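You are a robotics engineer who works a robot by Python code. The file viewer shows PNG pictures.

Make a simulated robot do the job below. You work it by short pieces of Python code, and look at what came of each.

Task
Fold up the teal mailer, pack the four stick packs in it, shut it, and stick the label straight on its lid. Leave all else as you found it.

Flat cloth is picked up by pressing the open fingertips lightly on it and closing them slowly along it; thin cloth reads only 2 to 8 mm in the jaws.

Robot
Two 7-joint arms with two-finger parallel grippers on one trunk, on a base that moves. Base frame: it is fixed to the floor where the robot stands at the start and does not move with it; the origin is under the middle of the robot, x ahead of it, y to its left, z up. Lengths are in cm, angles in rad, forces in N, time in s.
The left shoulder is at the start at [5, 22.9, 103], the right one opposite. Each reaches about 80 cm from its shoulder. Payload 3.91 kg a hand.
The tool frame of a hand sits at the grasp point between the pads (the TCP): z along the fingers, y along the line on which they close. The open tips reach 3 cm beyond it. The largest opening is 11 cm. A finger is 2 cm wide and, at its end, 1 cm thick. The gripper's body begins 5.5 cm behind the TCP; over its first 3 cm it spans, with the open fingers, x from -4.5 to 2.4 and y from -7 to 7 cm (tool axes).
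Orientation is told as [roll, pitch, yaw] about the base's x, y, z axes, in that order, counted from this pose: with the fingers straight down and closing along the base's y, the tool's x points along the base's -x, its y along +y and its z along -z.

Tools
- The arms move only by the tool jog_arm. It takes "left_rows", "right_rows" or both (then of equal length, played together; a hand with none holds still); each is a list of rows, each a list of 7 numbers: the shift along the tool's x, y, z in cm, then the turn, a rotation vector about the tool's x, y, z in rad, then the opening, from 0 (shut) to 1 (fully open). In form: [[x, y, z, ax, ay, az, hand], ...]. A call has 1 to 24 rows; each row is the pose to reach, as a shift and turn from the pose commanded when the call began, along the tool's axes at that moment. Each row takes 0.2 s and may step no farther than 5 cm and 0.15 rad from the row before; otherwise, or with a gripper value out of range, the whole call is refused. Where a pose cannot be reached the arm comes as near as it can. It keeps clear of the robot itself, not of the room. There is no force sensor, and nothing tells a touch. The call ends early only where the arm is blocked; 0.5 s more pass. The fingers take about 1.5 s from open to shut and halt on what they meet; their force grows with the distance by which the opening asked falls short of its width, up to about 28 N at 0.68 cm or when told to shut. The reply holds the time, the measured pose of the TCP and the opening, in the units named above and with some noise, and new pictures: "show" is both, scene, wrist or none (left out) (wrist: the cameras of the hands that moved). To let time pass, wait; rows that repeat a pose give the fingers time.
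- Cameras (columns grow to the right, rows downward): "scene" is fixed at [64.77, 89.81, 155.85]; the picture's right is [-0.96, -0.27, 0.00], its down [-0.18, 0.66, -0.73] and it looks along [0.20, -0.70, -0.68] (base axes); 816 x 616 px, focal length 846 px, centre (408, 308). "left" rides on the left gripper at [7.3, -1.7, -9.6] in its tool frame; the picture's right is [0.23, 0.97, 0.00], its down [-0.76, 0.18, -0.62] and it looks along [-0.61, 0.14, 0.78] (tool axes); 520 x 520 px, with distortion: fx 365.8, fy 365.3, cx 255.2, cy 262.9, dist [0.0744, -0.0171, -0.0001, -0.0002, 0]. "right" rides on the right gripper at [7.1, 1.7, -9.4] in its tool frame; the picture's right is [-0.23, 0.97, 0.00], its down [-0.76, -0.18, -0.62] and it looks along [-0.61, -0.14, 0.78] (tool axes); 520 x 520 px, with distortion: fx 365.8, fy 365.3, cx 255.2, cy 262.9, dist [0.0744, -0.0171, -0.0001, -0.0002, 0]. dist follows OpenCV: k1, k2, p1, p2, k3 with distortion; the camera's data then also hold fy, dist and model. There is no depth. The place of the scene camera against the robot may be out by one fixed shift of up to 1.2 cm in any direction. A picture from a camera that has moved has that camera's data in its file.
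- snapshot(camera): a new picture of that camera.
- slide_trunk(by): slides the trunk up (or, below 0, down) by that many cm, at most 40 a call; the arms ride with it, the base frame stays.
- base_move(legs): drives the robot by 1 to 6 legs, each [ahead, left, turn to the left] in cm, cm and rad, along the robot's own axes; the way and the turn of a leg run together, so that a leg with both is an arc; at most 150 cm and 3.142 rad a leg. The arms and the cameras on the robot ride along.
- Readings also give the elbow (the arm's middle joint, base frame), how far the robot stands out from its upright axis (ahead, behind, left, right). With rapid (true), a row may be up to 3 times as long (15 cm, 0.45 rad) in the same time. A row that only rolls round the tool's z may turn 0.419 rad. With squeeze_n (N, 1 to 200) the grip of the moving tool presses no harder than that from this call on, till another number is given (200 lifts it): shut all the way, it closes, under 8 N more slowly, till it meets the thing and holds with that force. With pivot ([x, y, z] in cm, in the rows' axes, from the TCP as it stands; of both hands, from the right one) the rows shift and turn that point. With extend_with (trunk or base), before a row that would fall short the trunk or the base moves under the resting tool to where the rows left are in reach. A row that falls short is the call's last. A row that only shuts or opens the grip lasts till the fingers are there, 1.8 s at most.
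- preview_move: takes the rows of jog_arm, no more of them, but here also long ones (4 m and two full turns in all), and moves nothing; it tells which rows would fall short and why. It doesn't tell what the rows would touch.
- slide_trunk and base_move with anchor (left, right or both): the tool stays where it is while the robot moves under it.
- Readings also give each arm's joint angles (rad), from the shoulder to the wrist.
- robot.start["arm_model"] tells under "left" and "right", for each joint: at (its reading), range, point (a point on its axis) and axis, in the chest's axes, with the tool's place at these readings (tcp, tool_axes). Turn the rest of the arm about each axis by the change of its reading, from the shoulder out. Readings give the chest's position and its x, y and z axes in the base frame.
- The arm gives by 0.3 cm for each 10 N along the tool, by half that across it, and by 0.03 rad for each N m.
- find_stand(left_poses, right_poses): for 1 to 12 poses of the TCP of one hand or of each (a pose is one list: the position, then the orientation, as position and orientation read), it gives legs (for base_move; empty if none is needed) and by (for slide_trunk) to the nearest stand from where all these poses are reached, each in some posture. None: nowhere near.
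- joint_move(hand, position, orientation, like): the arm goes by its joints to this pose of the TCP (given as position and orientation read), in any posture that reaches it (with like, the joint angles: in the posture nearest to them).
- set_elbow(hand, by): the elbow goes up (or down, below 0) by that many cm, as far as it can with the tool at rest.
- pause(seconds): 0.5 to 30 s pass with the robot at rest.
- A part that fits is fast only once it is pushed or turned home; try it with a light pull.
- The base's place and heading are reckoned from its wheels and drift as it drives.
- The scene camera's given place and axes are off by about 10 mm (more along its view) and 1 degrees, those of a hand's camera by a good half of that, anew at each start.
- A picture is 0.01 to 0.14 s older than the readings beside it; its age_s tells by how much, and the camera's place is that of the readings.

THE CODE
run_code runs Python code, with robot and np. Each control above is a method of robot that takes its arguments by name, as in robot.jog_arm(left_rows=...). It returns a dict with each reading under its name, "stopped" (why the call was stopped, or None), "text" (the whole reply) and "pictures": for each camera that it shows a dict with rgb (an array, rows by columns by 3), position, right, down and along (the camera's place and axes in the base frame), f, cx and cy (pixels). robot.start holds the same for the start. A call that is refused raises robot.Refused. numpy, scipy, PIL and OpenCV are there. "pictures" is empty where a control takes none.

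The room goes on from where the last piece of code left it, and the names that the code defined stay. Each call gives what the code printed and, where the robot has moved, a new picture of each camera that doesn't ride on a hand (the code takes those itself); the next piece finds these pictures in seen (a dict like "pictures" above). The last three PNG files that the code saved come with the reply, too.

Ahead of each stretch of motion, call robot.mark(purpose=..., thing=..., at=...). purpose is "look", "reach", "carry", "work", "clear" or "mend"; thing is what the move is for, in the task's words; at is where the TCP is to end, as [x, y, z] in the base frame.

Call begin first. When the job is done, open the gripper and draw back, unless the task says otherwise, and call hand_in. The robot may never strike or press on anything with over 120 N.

Request:
begin()

```text
The code runs in /workdir/runs/start0.
clock: 0.0
left_position: [50.79, 22.84, 102.16]
left_orientation: [0.0, 0.001, 0.003]
left_gripper_width: 11.03
left_joint angles: [1.751, 0.66, -1.258, 1.395, 1.648, -2.011, 0.777]
left_elbow: [30.47, 40.23, 107.79]
right_position: [40.61, -9.42, 104.91]
right_orientation: [-0.001, 0.001, 0.002]
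right_gripper_width: 10.98
right_joint angles: [1.813, 0.464, -1.197, 1.693, -1.269, 2.011, -1.803]
right_elbow: [32.72, -35.56, 110.64]
trunk travel left (down, up): [-25.0, 25.3]
robot x, y, heading: [0.19, 0.01, 0.002]
stands out: [55.7, 29.5, 47.4, 41.9]
chest position: [0.08, -0.07, 103.04]
chest axes: [[1.0, 0.0, 0.0], [0.0, 1.0, 0.0], [0.0, 0.0, 1.0]]
at 0 s; pictures: scene
```

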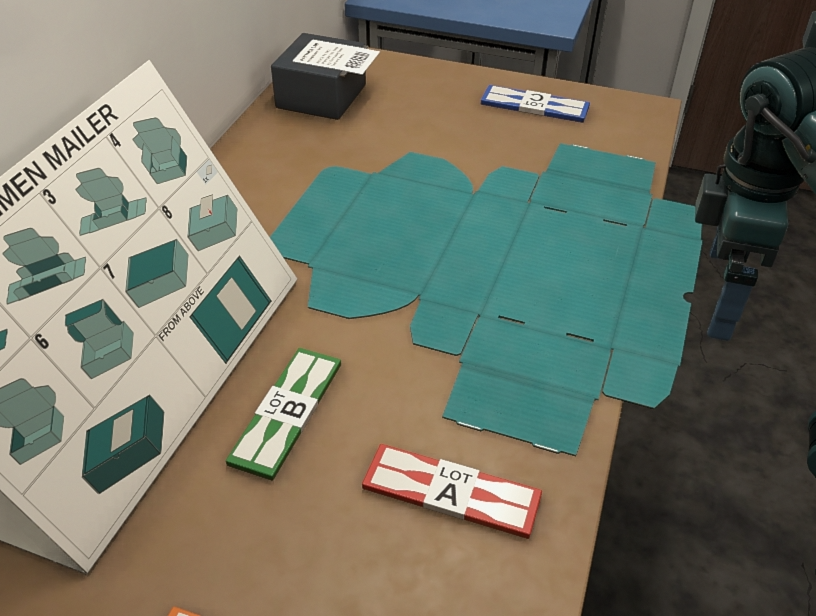

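```python
from PIL import Image
import json
print(robot.start.keys())
for k,v in robot.start.items():
    if k not in ('pictures','text'):
        print(k, v)
pics={}
for c in ['scene','left','right']:
    r=robot.snapshot(camera=c)
    p=r['pictures'][c]
    pics[c]=p
    print(c,{k:v for k,v in p.items() if k!='rgb'})
    im=Image.fromarray(p['rgb'])
    im=im.resize((im.width*2,im.height*2),Image.LANCZOS)
    im.save(f'{c}0.png')
```

```text
dict_keys(['stopped', 'text', 'clock', 'left_position', 'left_orientation', 'left_gripper_width', 'left_joint angles', 'left_elbow', 'right_position', 'right_orientation', 'right_gripper_width', 'right_joint angles', 'right_elbow', 'trunk travel left (down, up)', 'robot x, y, heading', 'stands out', 'chest position', 'chest axes', 'pictures', 'arm_model'])
stopped None
clock 0.0
left_position [50.79, 22.84, 102.16]
left_orientation [0.0, 0.001, 0.003]
left_gripper_width 11.03
left_joint angles [1.751, 0.66, -1.258, 1.395, 1.648, -2.011, 0.777]
left_elbow [30.47, 40.23, 107.79]
right_position [40.61, -9.42, 104.91]
right_orientation [-0.001, 0.001, 0.002]
right_gripper_width 10.98
right_joint angles [1.813, 0.464, -1.197, 1.693, -1.269, 2.011, -1.803]
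right_elbow [32.72, -35.56, 110.64]
trunk travel left (down, up) [-25.0, 25.3]
robot x, y, heading [0.19, 0.01, 0.002]
stands out [55.7, 29.5, 47.4, 41.9]
chest position [0.08, -0.07, 103.04]
chest axes [[1.0, 0.0, 0.0], [0.0, 1.0, 0.0], [0.0, 0.0, 1.0]]
arm_model {'left': {'at': [1.75144, 0.65939, -1.25891, 1.39522, 1.64759, -2.0101, 0.77702], 'range': [[-1.15192, 2.96706], [-0.40143, 2.56563], [-2.56563, 2.56563], [0.03491, 2.51327], [-2.86234, 2.86234], [-2.00713, 2.00713], [-3.00197, 3.00197]], 'point': [[5.0, 16.46, 0.0], [5.0, 22.9, 0.0], [12.23, 28.6, 1.32], [30.14, 40.39, 5.21], [37.69, 35.77, 9.43], [50.88, 22.85, 18.1], [50.88, 22.85, 12.6]], 'axis': [[0.0, -1.0, 0.0], [-0.1796, 0.0, 0.9837], [-0.7775, -0.6127, -0.142], [0.3559, -0.2425, -0.9025], [-0.6463, 0.6337, -0.4251], [-0.7003, -0.7138, 0.0007], [0.0006, 0.0003, 1.0]], 'slides': [False, False, False, False, False, False, False], 'tcp': [50.87, 22.84, -0.9], 'tool_axes': [[-1.0, -0.0012, 0.0006], [-0.0012, 1.0, -0.0003], [-0.0006, -0.0003, -1.0]]}, 'right': {'at': [1.81392, 0.46496, -1.19677, 1.69367, -1.26851, 2.00992, -1.80293], 'range': [[-1.15192, 2.96706], [-0.40143, 2.56563], [-2.56563, 2.56563], [0.03491, 2.51327], [-2.86234, 2.86234], [-2.00713, 2.00713], [-3.00197, 3.00197]], 'point': [[5.0, -16.46, 0.0], [5.0, -22.9, 0.0], [13.07, -27.07, 2.0], [32.53, -35.14, 7.58], [36.33, -27.37, 12.2], [40.58, -9.4, 20.88], [40.58, -9.4, 15.38]], 'axis': [[0.0, -1.0, 0.0], [0.2408, 0.0, -0.9706], [0.8675, -0.4484, 0.2152], [-0.3831, -0.3265, 0.864], [0.2084, 0.8808, 0.4253], [-0.9731, 0.2302, 0.0001], [-0.0001, 0.0001, -1.0]], 'slides': [False, False, False, False, False, False, False], 'tcp': [40.58, -9.4, 1.88], 'tool_axes': [[-1.0, 0.0002, 0.0001], [0.0002, 1.0, 0.0001], [-0.0001, 0.0001, -1.0]]}}
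scene {'position': array([ 64.77,  89.81, 155.85]), 'right': array([-0.9633, -0.2683,  0.    ]), 'down': array([-0.1834,  0.6585, -0.7299]), 'along': array([ 0.1958, -0.7032, -0.6835]), 'f': 846.2, 'cx': 408.0, 'cy': 308.0, 'age_s': 0.035}
left {'position': array([ 43.57,  21.03, 111.59]), 'right': array([-2.282e-01,  9.736e-01,  7.000e-04]), 'down': array([0.7616, 0.1781, 0.6232]), 'along': array([ 0.6066,  0.1427, -0.7821]), 'f': 365.8, 'cx': 255.2, 'cy': 262.9, 'fy': 365.3, 'dist': array([ 0.0744, -0.0171, -0.0001, -0.0002,  0.    ]), 'model': 'radial', 'age_s': 0.028}
right {'position': array([ 33.58,  -7.73, 114.24]), 'right': array([ 2.268e-01,  9.739e-01, -8.000e-04]), 'down': array([ 0.7608, -0.1766,  0.6245]), 'along': array([ 0.608 , -0.1423, -0.781 ]), 'f': 365.8, 'cx': 255.2, 'cy': 262.9, 'fy': 365.3, 'dist': array([ 0.0744, -0.0171, -0.0001, -0.0002,  0.    ]), 'model': 'radial', 'age_s': 0.031}
at 0 s; pictures: scene0.png, left0.png, right0.png
```

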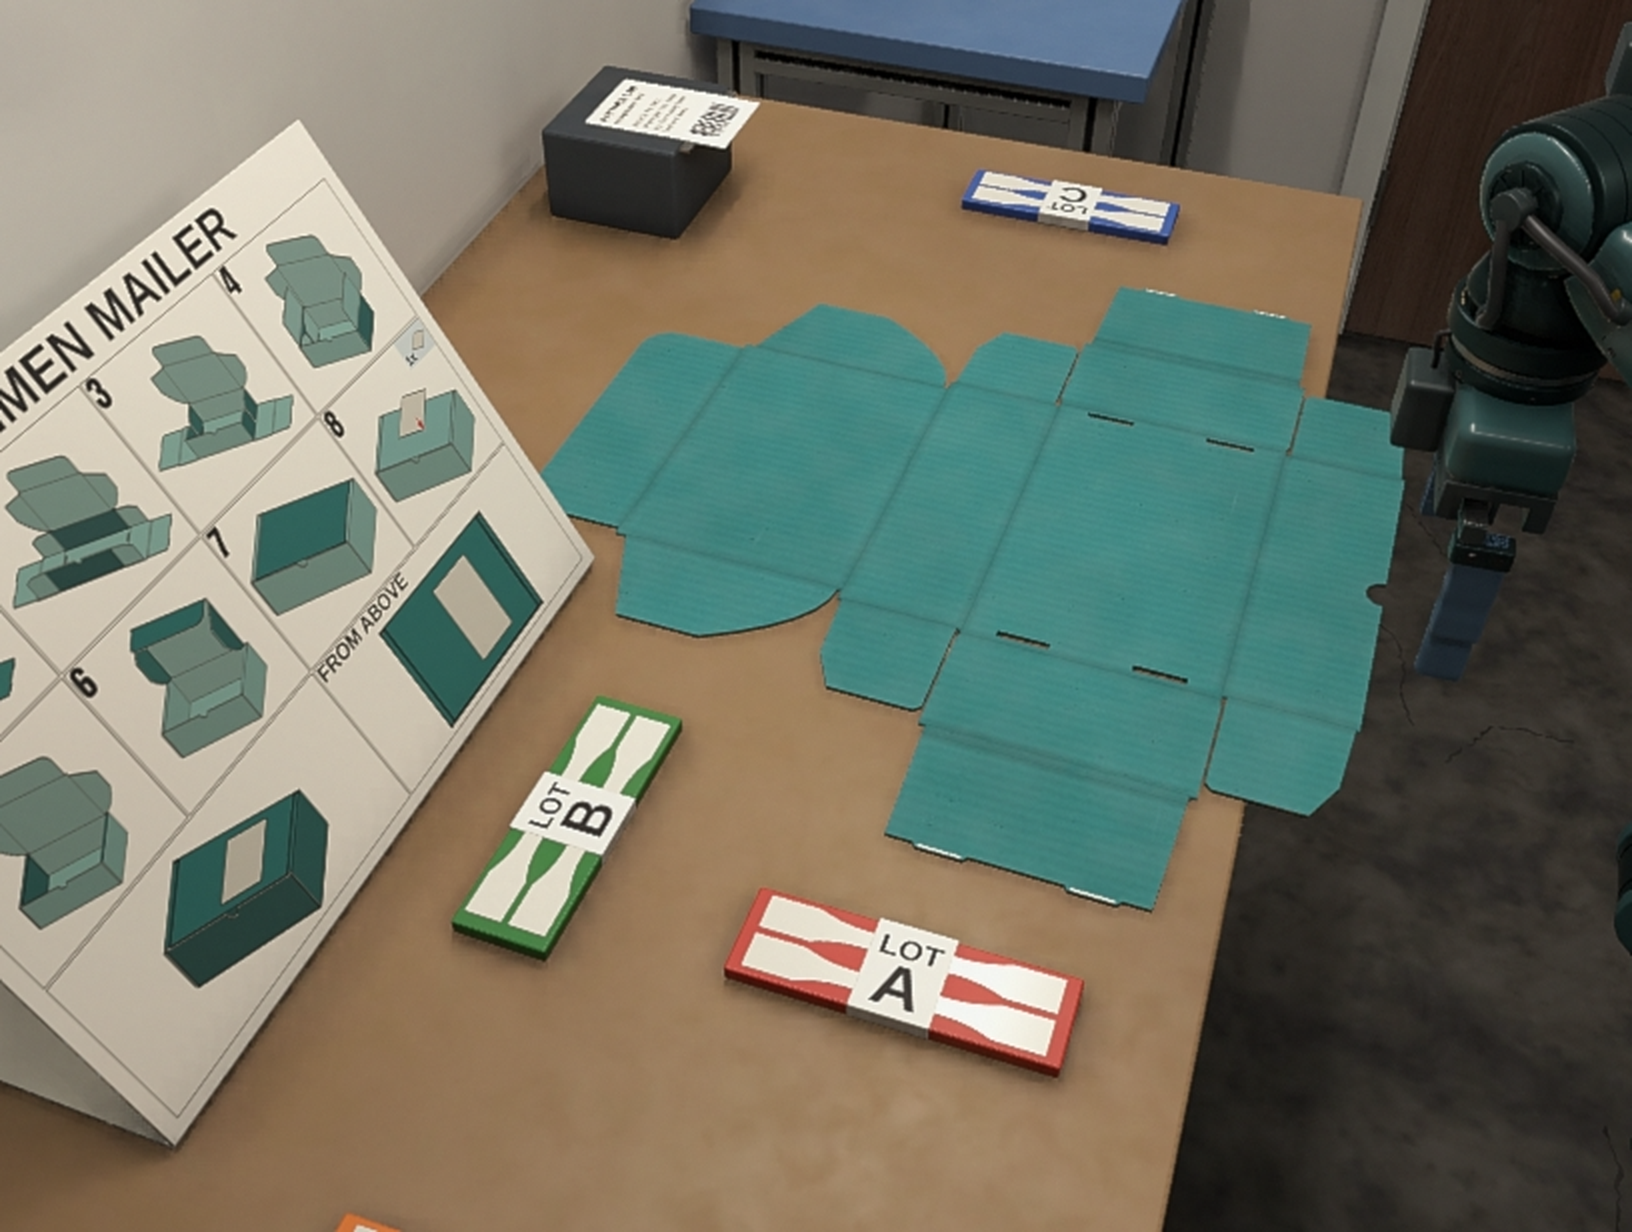

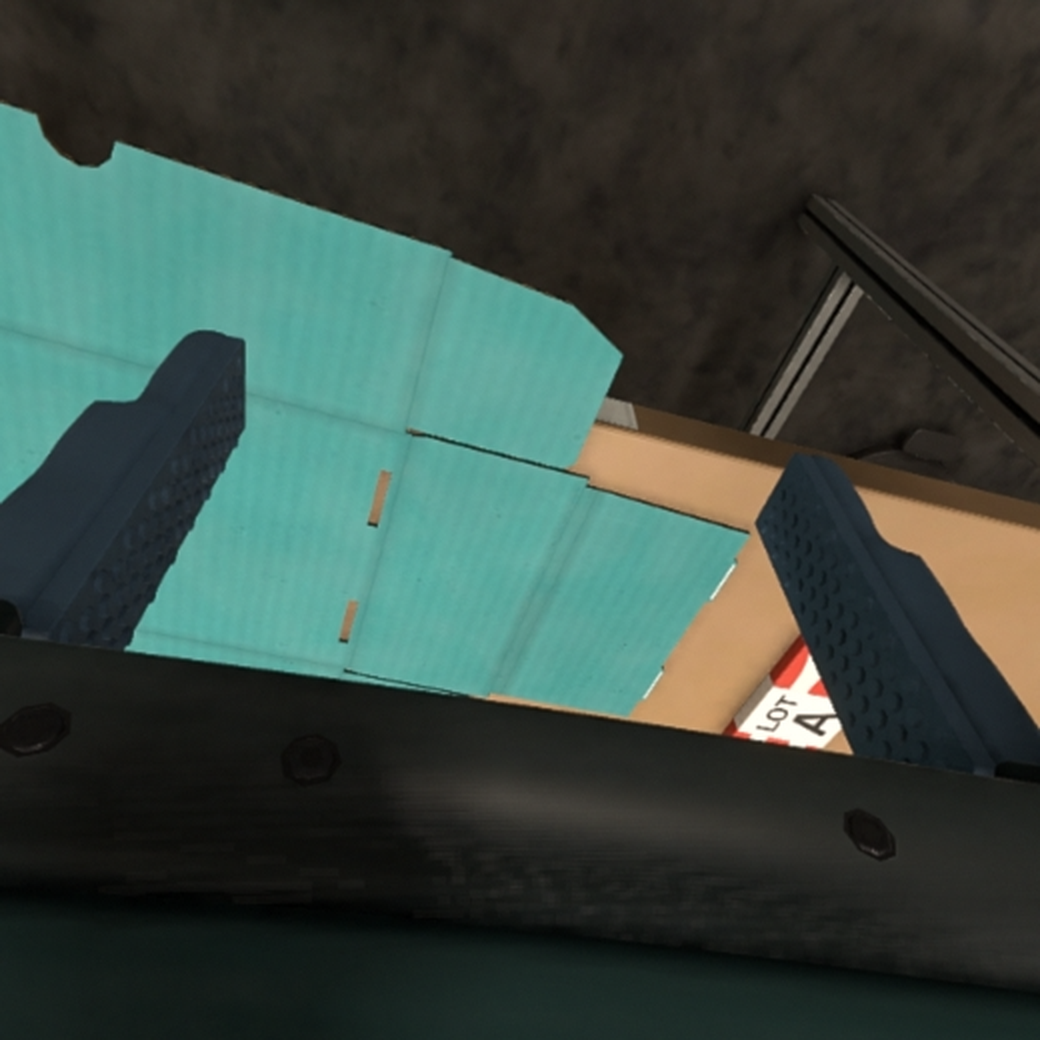

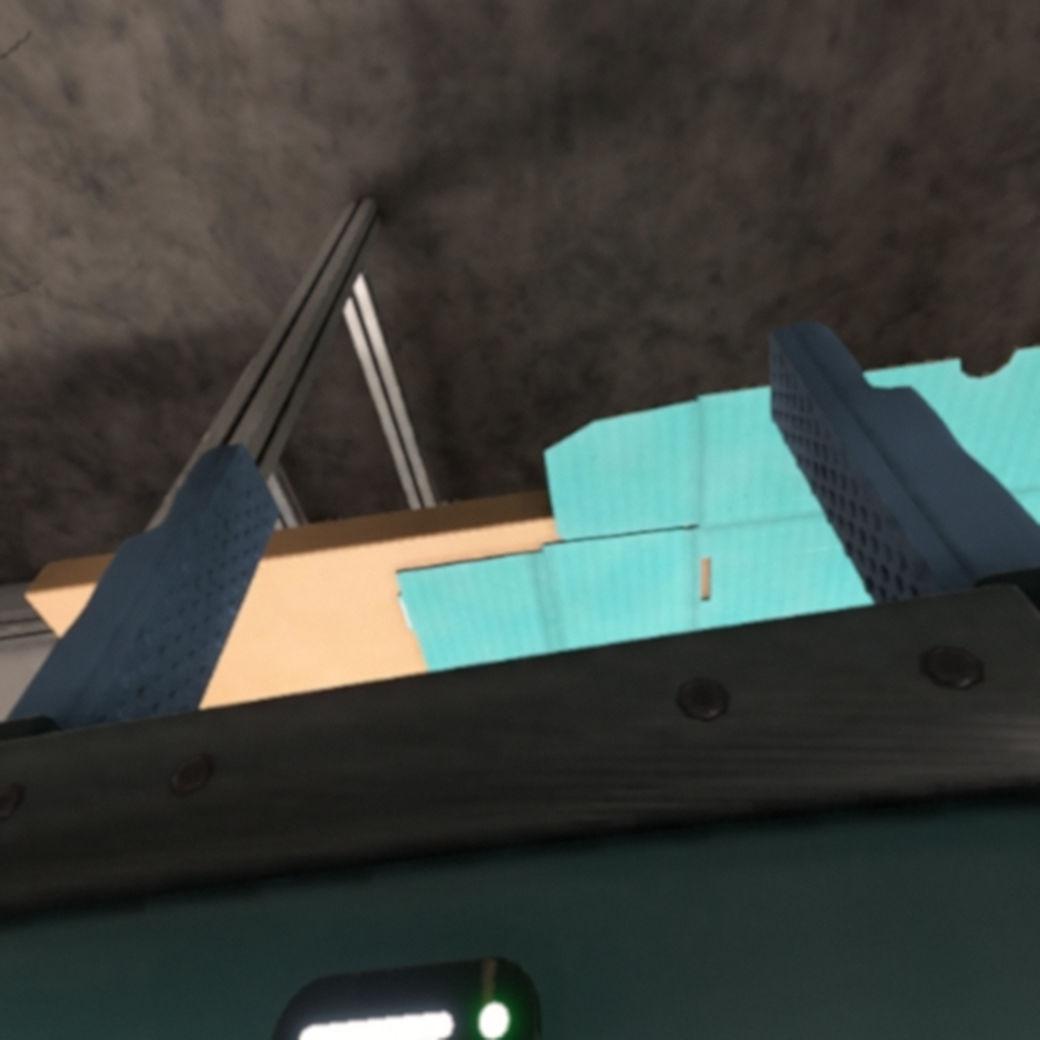

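```python
import cv2
from PIL import ImageDraw
def crop(p,box,s,name,grid=None):
    rgb=p['rgb'] if isinstance(p,dict) else p
    im=Image.fromarray(rgb).crop(box)
    im=im.resize((int(im.width*s),int(im.height*s)),Image.BICUBIC)
    if grid:
        d=ImageDraw.Draw(im)
        for x in range((box[0]//grid+1)*grid,box[2],grid):
            X=(x-box[0]+0.5)*s
            d.line([(X,0),(X,10)],fill=(255,255,0)); d.text((X+2,10),str(x),fill=(255,255,0))
        for y in range((box[1]//grid+1)*grid,box[3],grid):
            Y=(y-box[1]+0.5)*s
            d.line([(0,Y),(10,Y)],fill=(255,255,0)); d.text((12,Y-5),str(y),fill=(255,255,0))
    im.save(name)
# average several snapshots to cut the grain
def avgsnap(c,n=6):
    ps=[robot.snapshot(camera=c)['pictures'][c] for i in range(n)]
    p=dict(ps[-1]); p['rgb']=np.clip(np.mean([q['rgb'].astype(float) for q in ps],0)+0.5,0,255).astype(np.uint8)
    for k in ('position','right','down','along'):
        p[k]=np.mean([q[k] for q in ps],0)
    return p
S0=avgsnap('scene'); L0=avgsnap('left'); R0=avgsnap('right')
crop(S0,(0,100,300,360),5,'a.png')
crop(S0,(0,250,300,520),5,'b.png')
crop(S0,(260,130,720,470),3.5,'c.png',grid=20)
```

```text
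at 0 s; pictures: a.png, b.png, c.png
```

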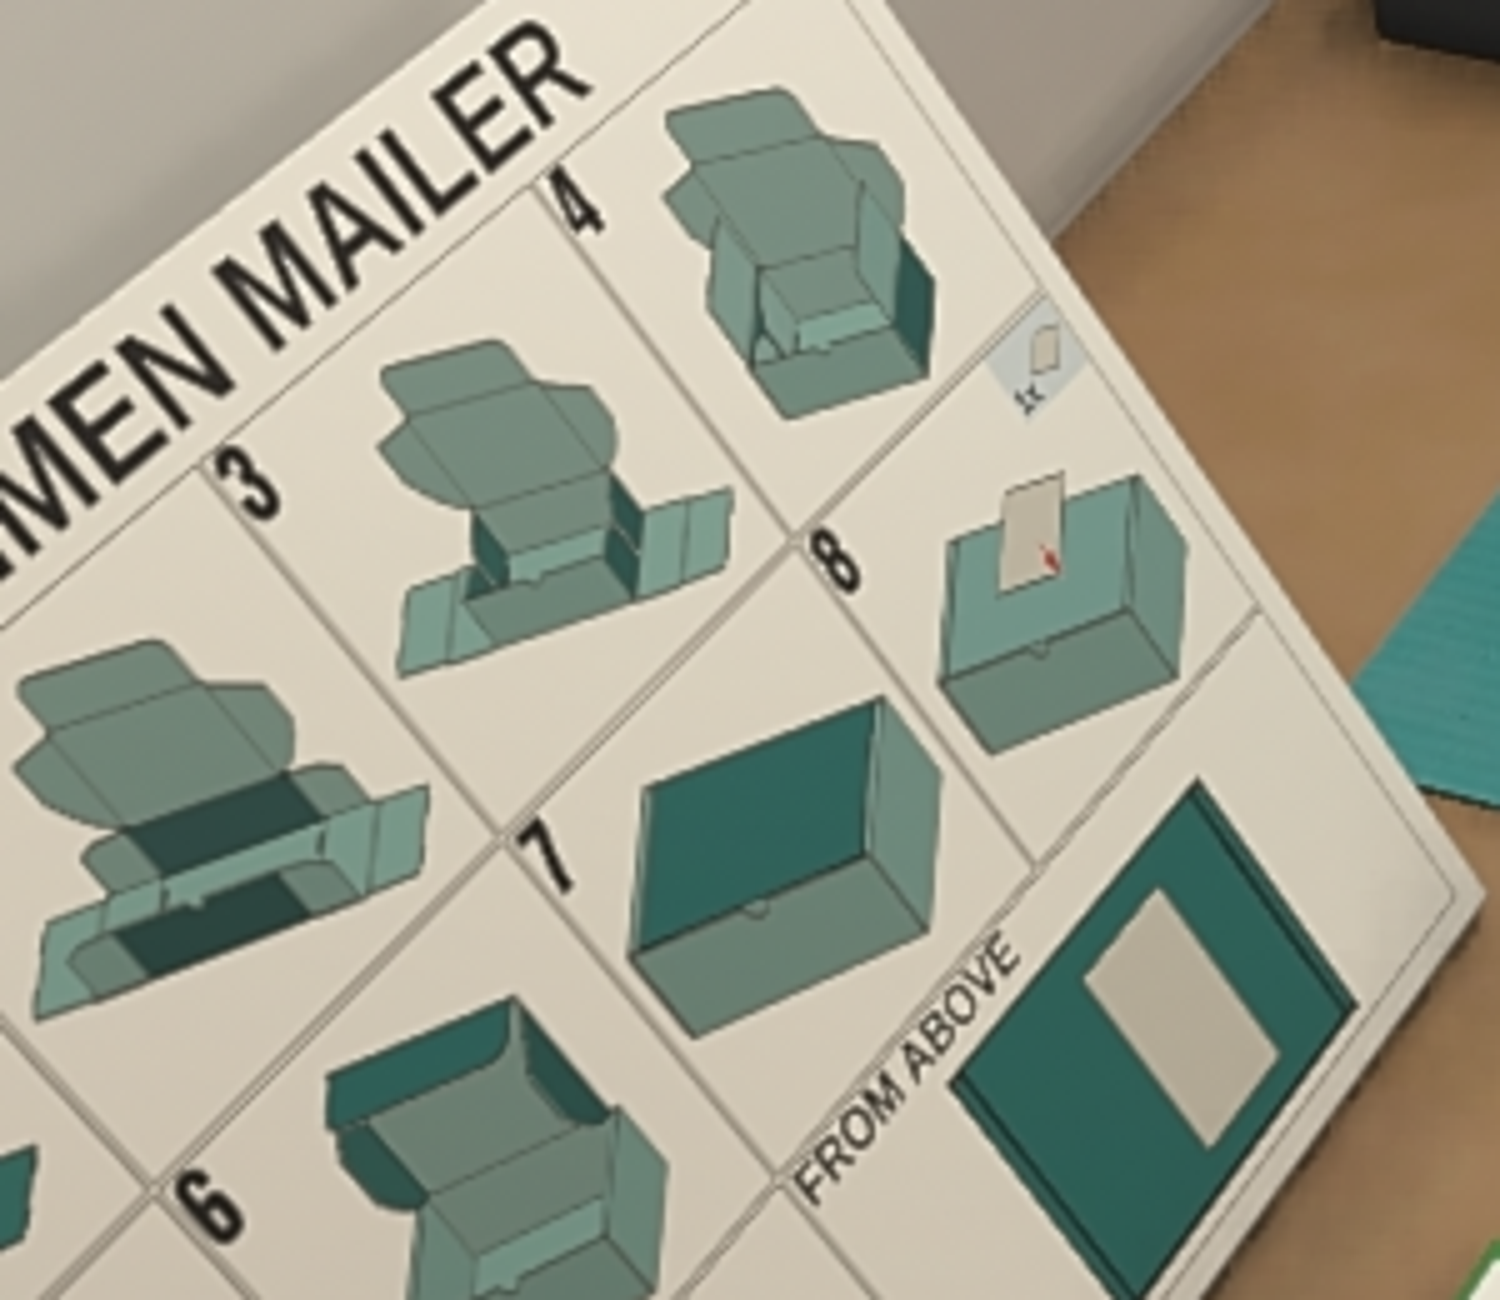

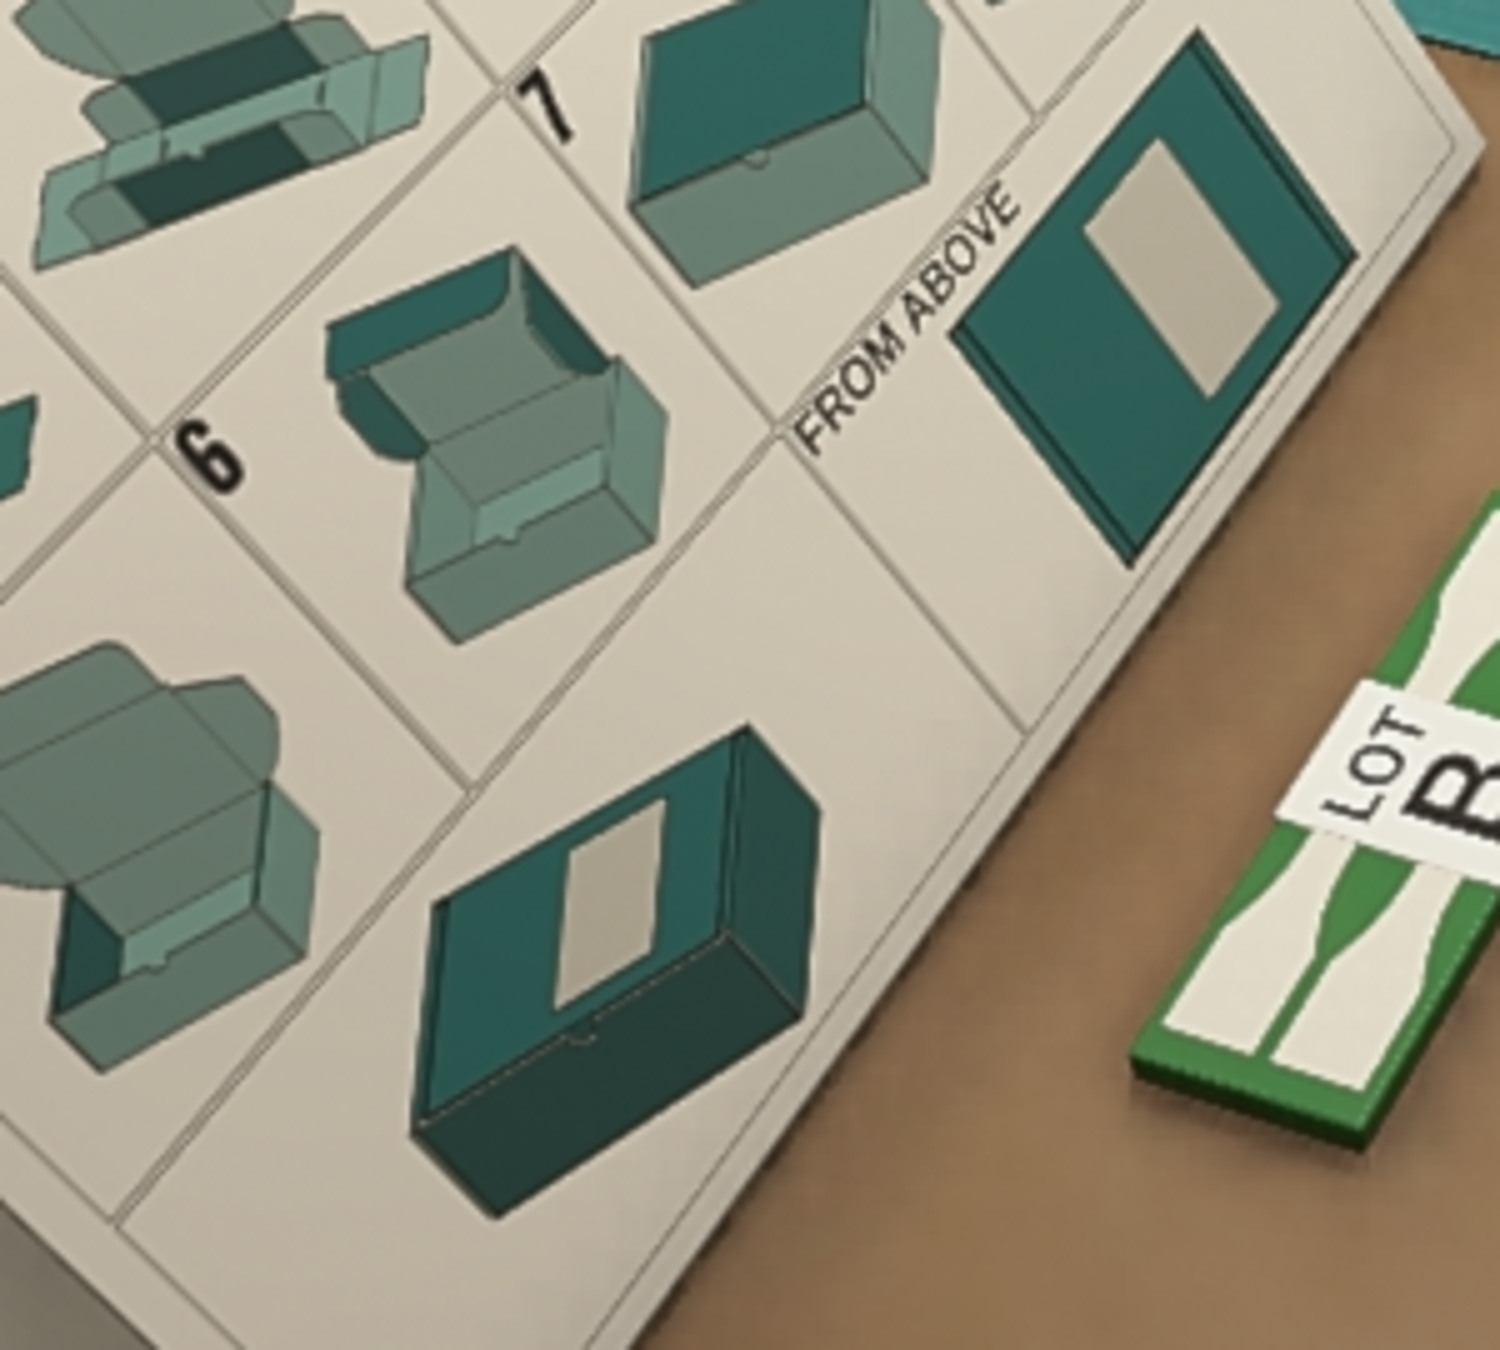

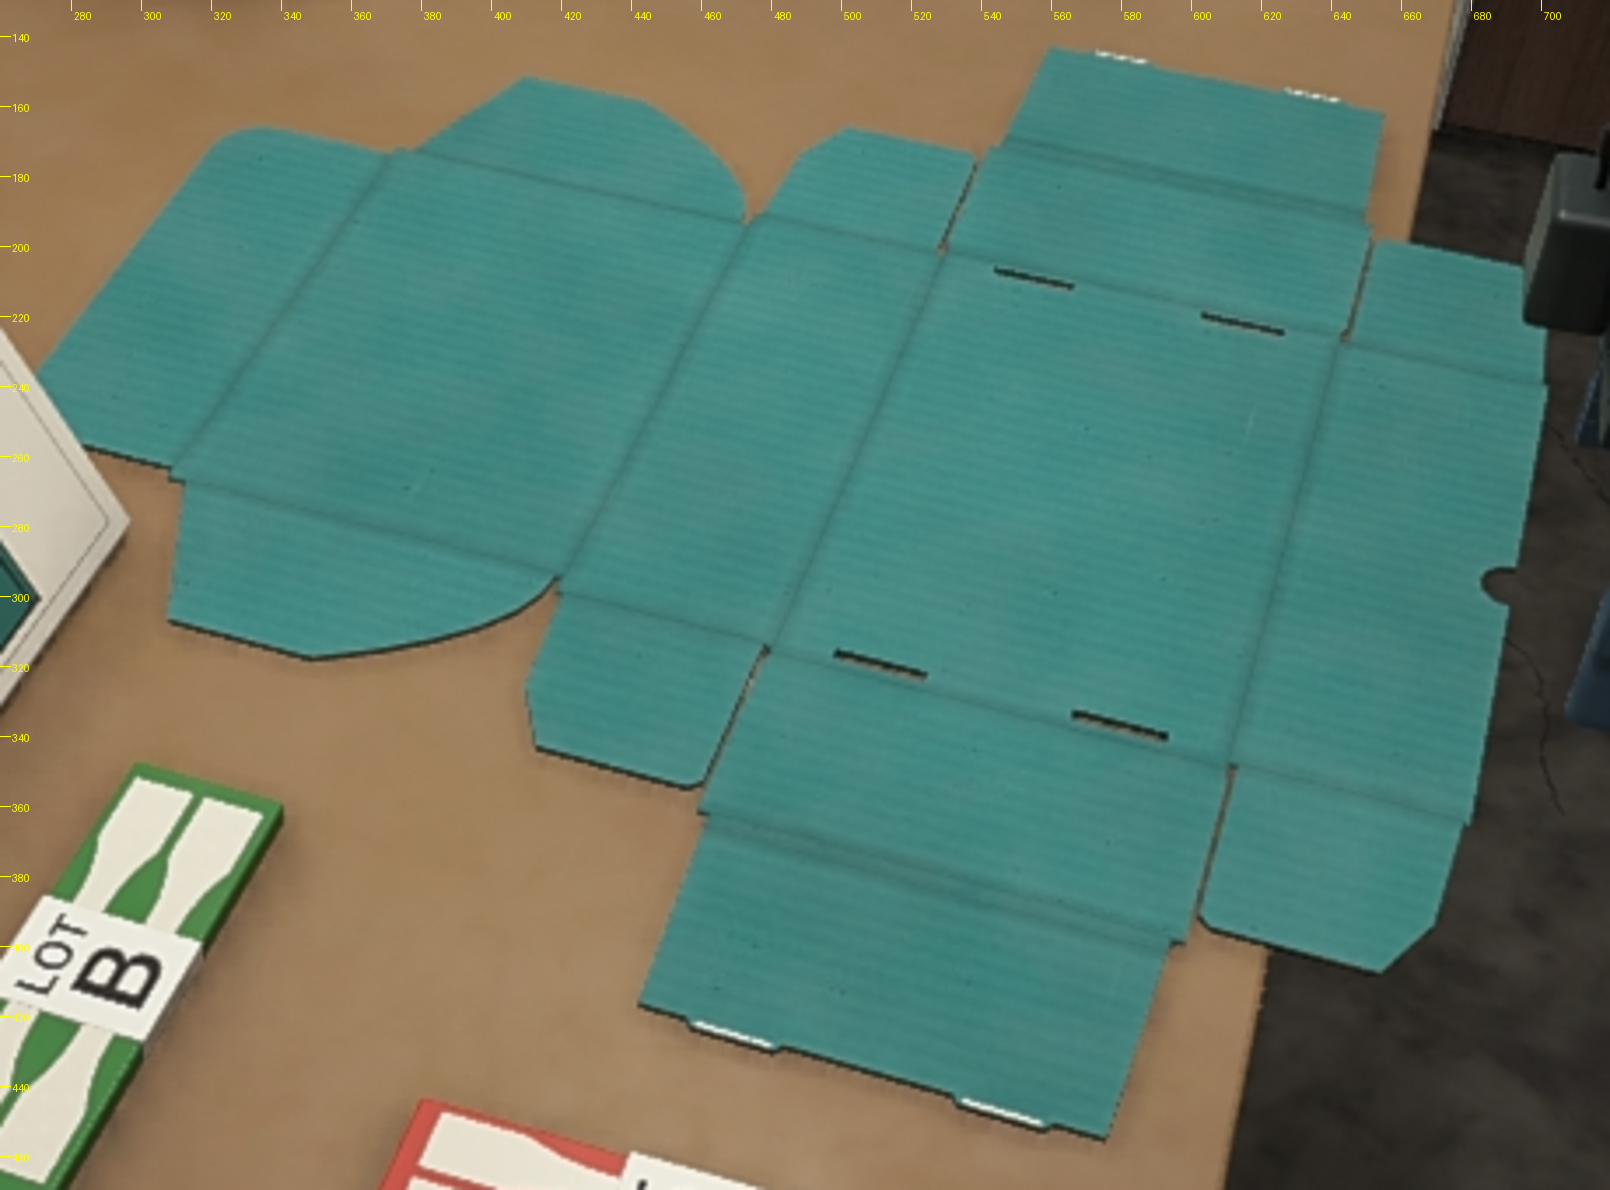

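```python
crop(L0,(0,30,400,380),4,'a.png',grid=20)
crop(R0,(180,150,520,350),4.5,'b.png',grid=20)
crop(S0,(260,20,620,140),4.5,'c.png',grid=20)
```

```text
at 0 s; pictures: a.png, b.png, c.png
```

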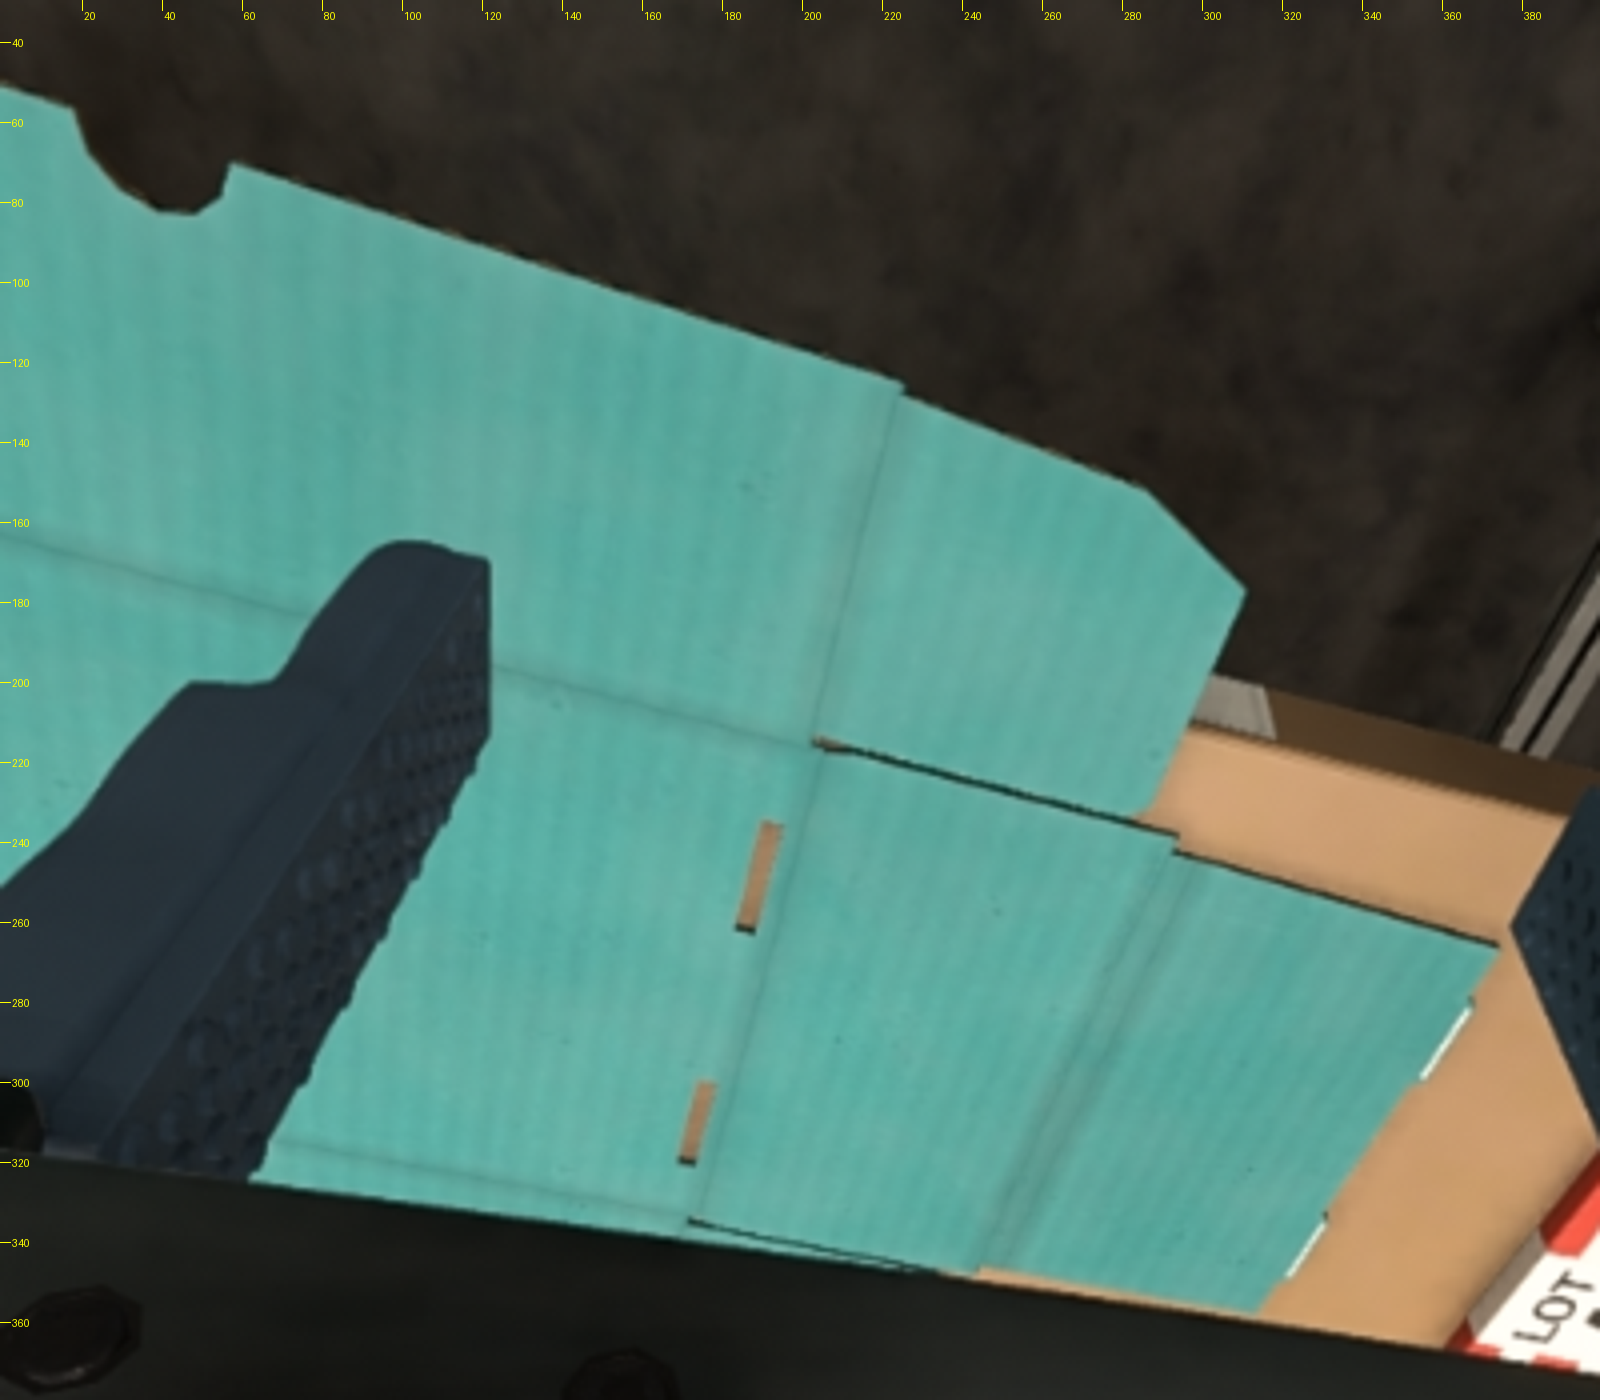

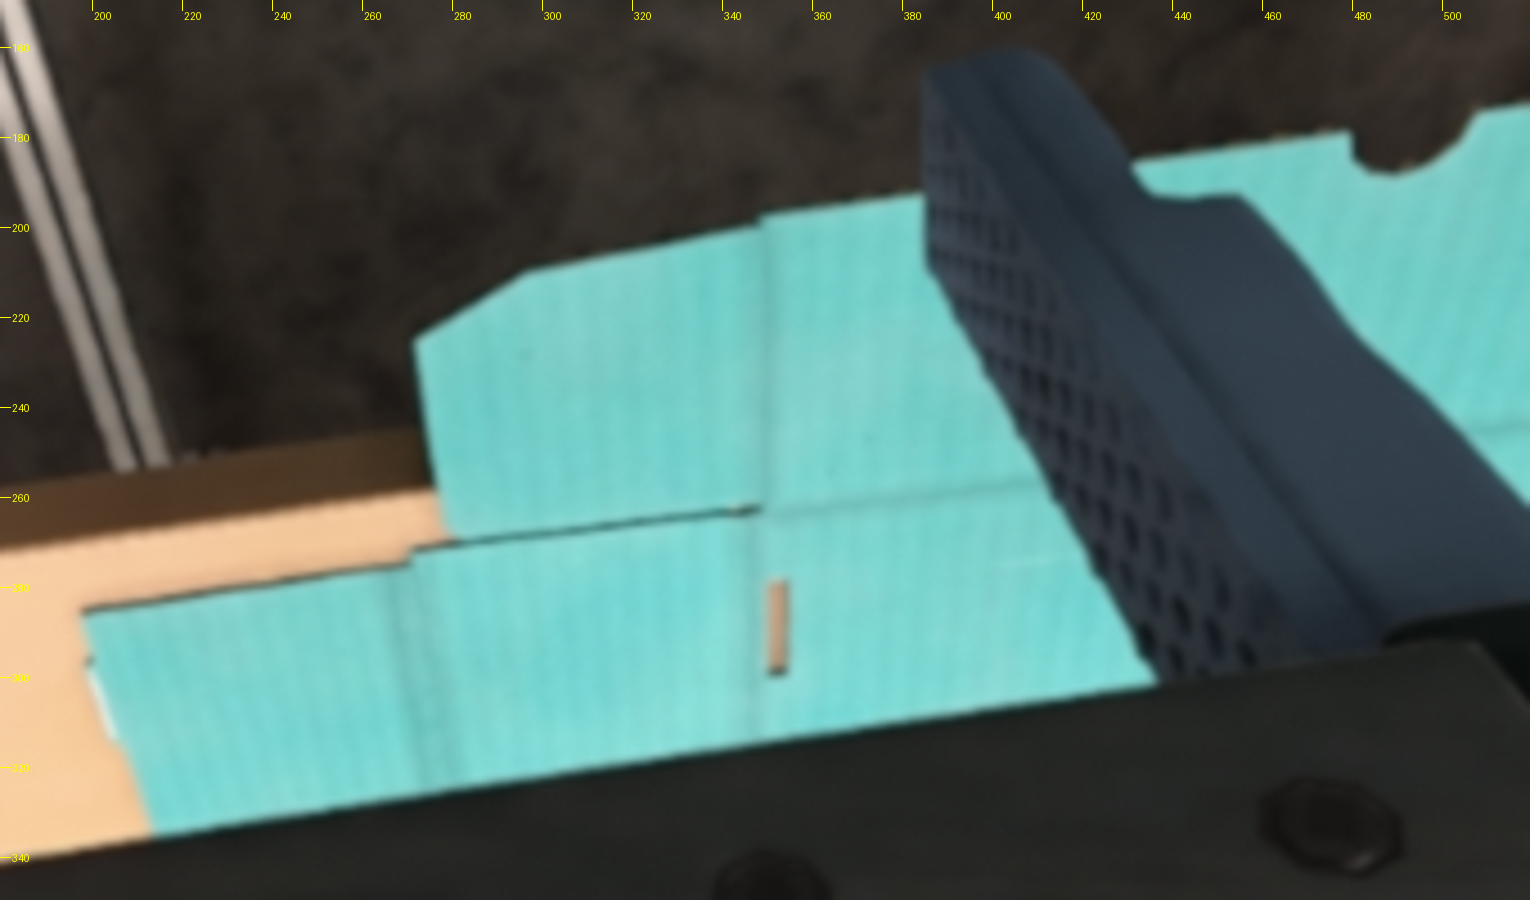

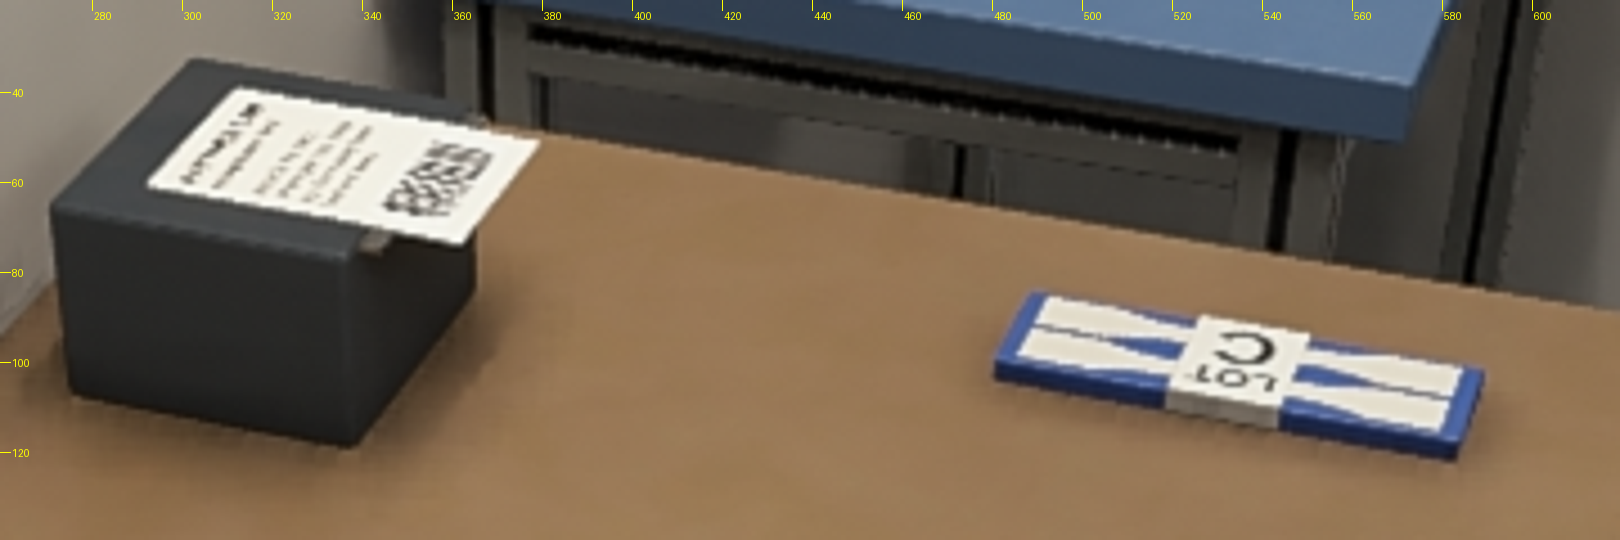

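```python
from scipy.spatial.transform import Rotation as Rot
from scipy.optimize import least_squares
np.set_printoptions(precision=2,suppress=True,linewidth=160)
def camR(p): return np.array([p['right'],p['down'],p['along']]).T
def adj(p,d):
    q=dict(p); R=camR(p); U,_,Vt=np.linalg.svd(R); R=U@Vt
    q['position']=np.array(p['position'])+R@d[:3]
    R2=R@Rot.from_rotvec(d[3:6]).as_matrix()
    q['right'],q['down'],q['along']=R2.T
    return q
def proj(p,X):
    X=np.atleast_2d(np.array(X,float))
    c=(X-p['position'])@camR(p)
    x=c[:,0]/c[:,2]; y=c[:,1]/c[:,2]
    if 'dist' in p:
        k1,k2,p1,p2,k3=p['dist']; r2=x*x+y*y; g=1+k1*r2+k2*r2*r2
        x,y=x*g+2*p1*x*y+p2*(r2+2*x*x),y*g+p1*(r2+2*y*y)+2*p2*x*y
    return np.stack([p['f']*x+p['cx'],p.get('fy',p['f'])*y+p['cy']],1)
def ray(p,uv):
    x=(uv[0]-p['cx'])/p['f']; y=(uv[1]-p['cy'])/p.get('fy',p['f'])
    if 'dist' in p:
        k1,k2=p['dist'][:2]; x0,y0=x,y
        for i in range(10):
            r2=x*x+y*y; g=1+k1*r2+k2*r2*r2; x,y=x0/g,y0/g
    d=camR(p)@np.array([x,y,1.]); return d/np.linalg.norm(d)
def onz(p,uv,z):
    d=ray(p,uv); return p['position']+d*(z-p['position'][2])/d[2]
def onplane(p,uv,n,c):
    d=ray(p,uv); n=np.array(n,float); return p['position']+d*(c-p['position']@n)/(d@n)
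def tri(obs):
    A=np.zeros((3,3));b=np.zeros(3)
    for p,uv in obs:
        d=ray(p,uv);M=np.eye(3)-np.outer(d,d);A+=M;b+=M@p['position']
    X=np.linalg.solve(A,b)
    return X,[np.linalg.norm(np.cross(X-p['position'],ray(p,uv))) for p,uv in obs]
def cp(box,s): return lambda X,Y:np.array([X/s+box[0]-0.5,Y/s+box[1]-0.5])
cs=cp((260,130),3.5);cl=cp((0,30),4);cr=cp((180,150),4.5)
OB={'nL':dict(S=cs(1508,605),L=cl(231,162),R=cr(1478,113)),
'nR':dict(S=cs(1516,568),L=cl(73,107),R=cr(1351,131)),
'fwL':dict(S=cs(1469,824),L=cl(904,383)),
'fwR':dict(S=cs(1547,385),R=cr(760,215)),
'ch1':dict(S=cs(1435,925),L=cl(1146,490)),
'ch2':dict(S=cs(1382,971),L=cl(1247,591)),
'slitL':dict(S=cs(1233,765),L=cl(812,741)),
'slotLF':dict(S=cs(1120,725),L=cl(759,877)),
'slotLB':dict(S=cs(881,665),L=cl(697,1122)),
'iwLF':dict(S=cs(1106,1136),L=cl(1500,946)),
'owLF':dict(S=cs(1186,941),L=cl(1179,835)),
'slotRF':dict(S=cs(1242,324),R=cr(778,627)),
'slitR':dict(S=cs(1344,342),R=cr(761,509)),
'iwRF':dict(S=cs(1384,114),R=cr(81,612)),
'owRF':dict(S=cs(1372,227),R=cr(410,550))}
C0=dict(S=S0,L=L0,R=R0)
for k,o in OB.items():
    X,e=tri([(C0[c],uv) for c,uv in o.items()]); print(k,X,np.array(e))
names=list(OB)
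def res(v):
    cams={c:adj(C0[c],v[6*i:6*i+6]) for i,c in enumerate('SLR')}
    z=v[18]; r=[]
    for j,k in enumerate(names):
        X=[v[19+2*j],v[20+2*j],z]
        for c,uv in OB[k].items(): r+=list((proj(cams[c],X)[0]-uv)/0.5)
    r+=list(v[0:3]/np.array([0.7,0.7,1.0]))+list(v[3:6]/0.012)
    for i in (1,2): r+=list(v[6*i:6*i+3]/0.35)+list(v[6*i+3:6*i+6]/0.007)
    return np.array(r)
v0=np.zeros(19+2*len(names)); 
P=[tri([(C0[c],uv) for c,uv in OB[k].items()])[0] for k in names]
v0[18]=np.mean([p[2] for p in P]); v0[19:]=np.array(P)[:,:2].ravel()
sol=least_squares(res,v0); v=sol.x
print('cost',sol.cost,'z',v[18]); 
np.set_printoptions(precision=3)
print(v[:18].reshape(3,6))
cov=np.linalg.inv(sol.jac.T@sol.jac); print('sd',np.sqrt(np.diag(cov))[:21])
for j,k in enumerate(names): print(k,v[19+2*j:21+2*j])
```

```text
nL [51.68  9.37 86.08] [1.07 1.   0.45]
nR [51.5   7.23 86.04] [1.02 0.94 0.39]
fwL [52.44 20.66 87.31] [0.75 0.75]
fwR [50.63 -3.76 86.62] [0.63 0.63]
ch1 [53.26 25.06 87.18] [0.7 0.7]
ch2 [54.68 27.35 87.15] [0.73 0.73]
slitL [59.85 19.99 86.95] [0.88 0.88]
slotLF [63.57 19.29 86.9 ] [0.99 0.99]
slotLB [71.66 18.61 86.69] [1.08 1.08]
iwLF [61.78 35.53 86.71] [0.88 0.88]
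owLF [60.41 27.74 86.89] [0.89 0.89]
slotRF [61.86 -4.19 86.48] [0.88 0.88]
slitR [58.08 -4.27 86.5 ] [0.76 0.76]
iwRF [ 57.63 -19.79  86.68] [0.93 0.93]
owRF [ 57.56 -11.99  86.5 ] [0.82 0.82]
cost 10.571636581092013 z 85.5238771006734
[[-0.287  1.198  0.301 -0.008  0.004 -0.009]
 [-0.399 -0.046  0.077 -0.006 -0.003  0.002]
 [ 0.162  0.08  -0.363 -0.004  0.002 -0.002]]
sd [0.528 0.501 0.791 0.004 0.004 0.004 0.27  0.267 0.256 0.005 0.005 0.004 0.311 0.276 0.268 0.006 0.006 0.004 0.364 0.275 0.283]
nL [51.773  9.807]
nR [51.577  7.642]
fwL [52.574 20.578]
fwR [50.828 -3.055]
ch1 [53.428 25.2  ]
ch2 [54.889 27.604]
slitL [60.085 19.998]
slotLF [63.834 19.308]
slotLB [71.916 18.694]
iwLF [62.033 36.033]
owLF [60.671 28.016]
slotRF [62.127 -3.413]
slitR [58.332 -3.527]
iwRF [ 57.912 -19.507]
owRF [ 57.793 -11.455]
at 0 s; pictures: none, as the robot has not moved
```

```python
DS,DL,DR=v[0:6].copy(),v[6:12].copy(),v[12:18].copy()
def topview(p,z,xr,yr,s,name,grid=5):
    # picture up = +x, left = +y
    xs=xr[1]-(np.arange(int((xr[1]-xr[0])*s))+0.5)/s; ys=yr[1]-(np.arange(int((yr[1]-yr[0])*s))+0.5)/s
    YY,XX=np.meshgrid(ys,xs)
    uv=proj(p,np.stack([XX.ravel(),YY.ravel(),np.full(XX.size,z)],1)).reshape(XX.shape+(2,)).astype(np.float32)
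    out=cv2.remap(p['rgb'],uv[...,0],uv[...,1],cv2.INTER_CUBIC)
    im=Image.fromarray(out); d=ImageDraw.Draw(im)
    if grid:
        for x in np.arange(np.ceil(xr[0]/grid)*grid,xr[1],grid):
            Y=(xr[1]-x)*s; d.line([(0,Y),(14,Y)],fill=(255,255,0)); d.text((16,Y-5),f'{x:g}',fill=(255,255,0))
            for y in np.arange(np.ceil(yr[0]/grid)*grid,yr[1],grid):
                X=(yr[1]-y)*s; d.ellipse([X-1,Y-1,X+1,Y+1],fill=(255,255,0))
        for y in np.arange(np.ceil(yr[0]/grid)*grid,yr[1],grid):
            X=(yr[1]-y)*s; d.line([(X,0),(X,14)],fill=(255,255,0)); d.text((X+2,14),f'{y:g}',fill=(255,255,0))
    im.save(name); return im
SA=adj(S0,DS)
topview(SA,85.52,(45,120),(-60,75),11,'a.png')
topview(SA,85.52,(48,110),(-24,40),24,'b.png')
```

```text
at 0 s; pictures: a.png, b.png
```

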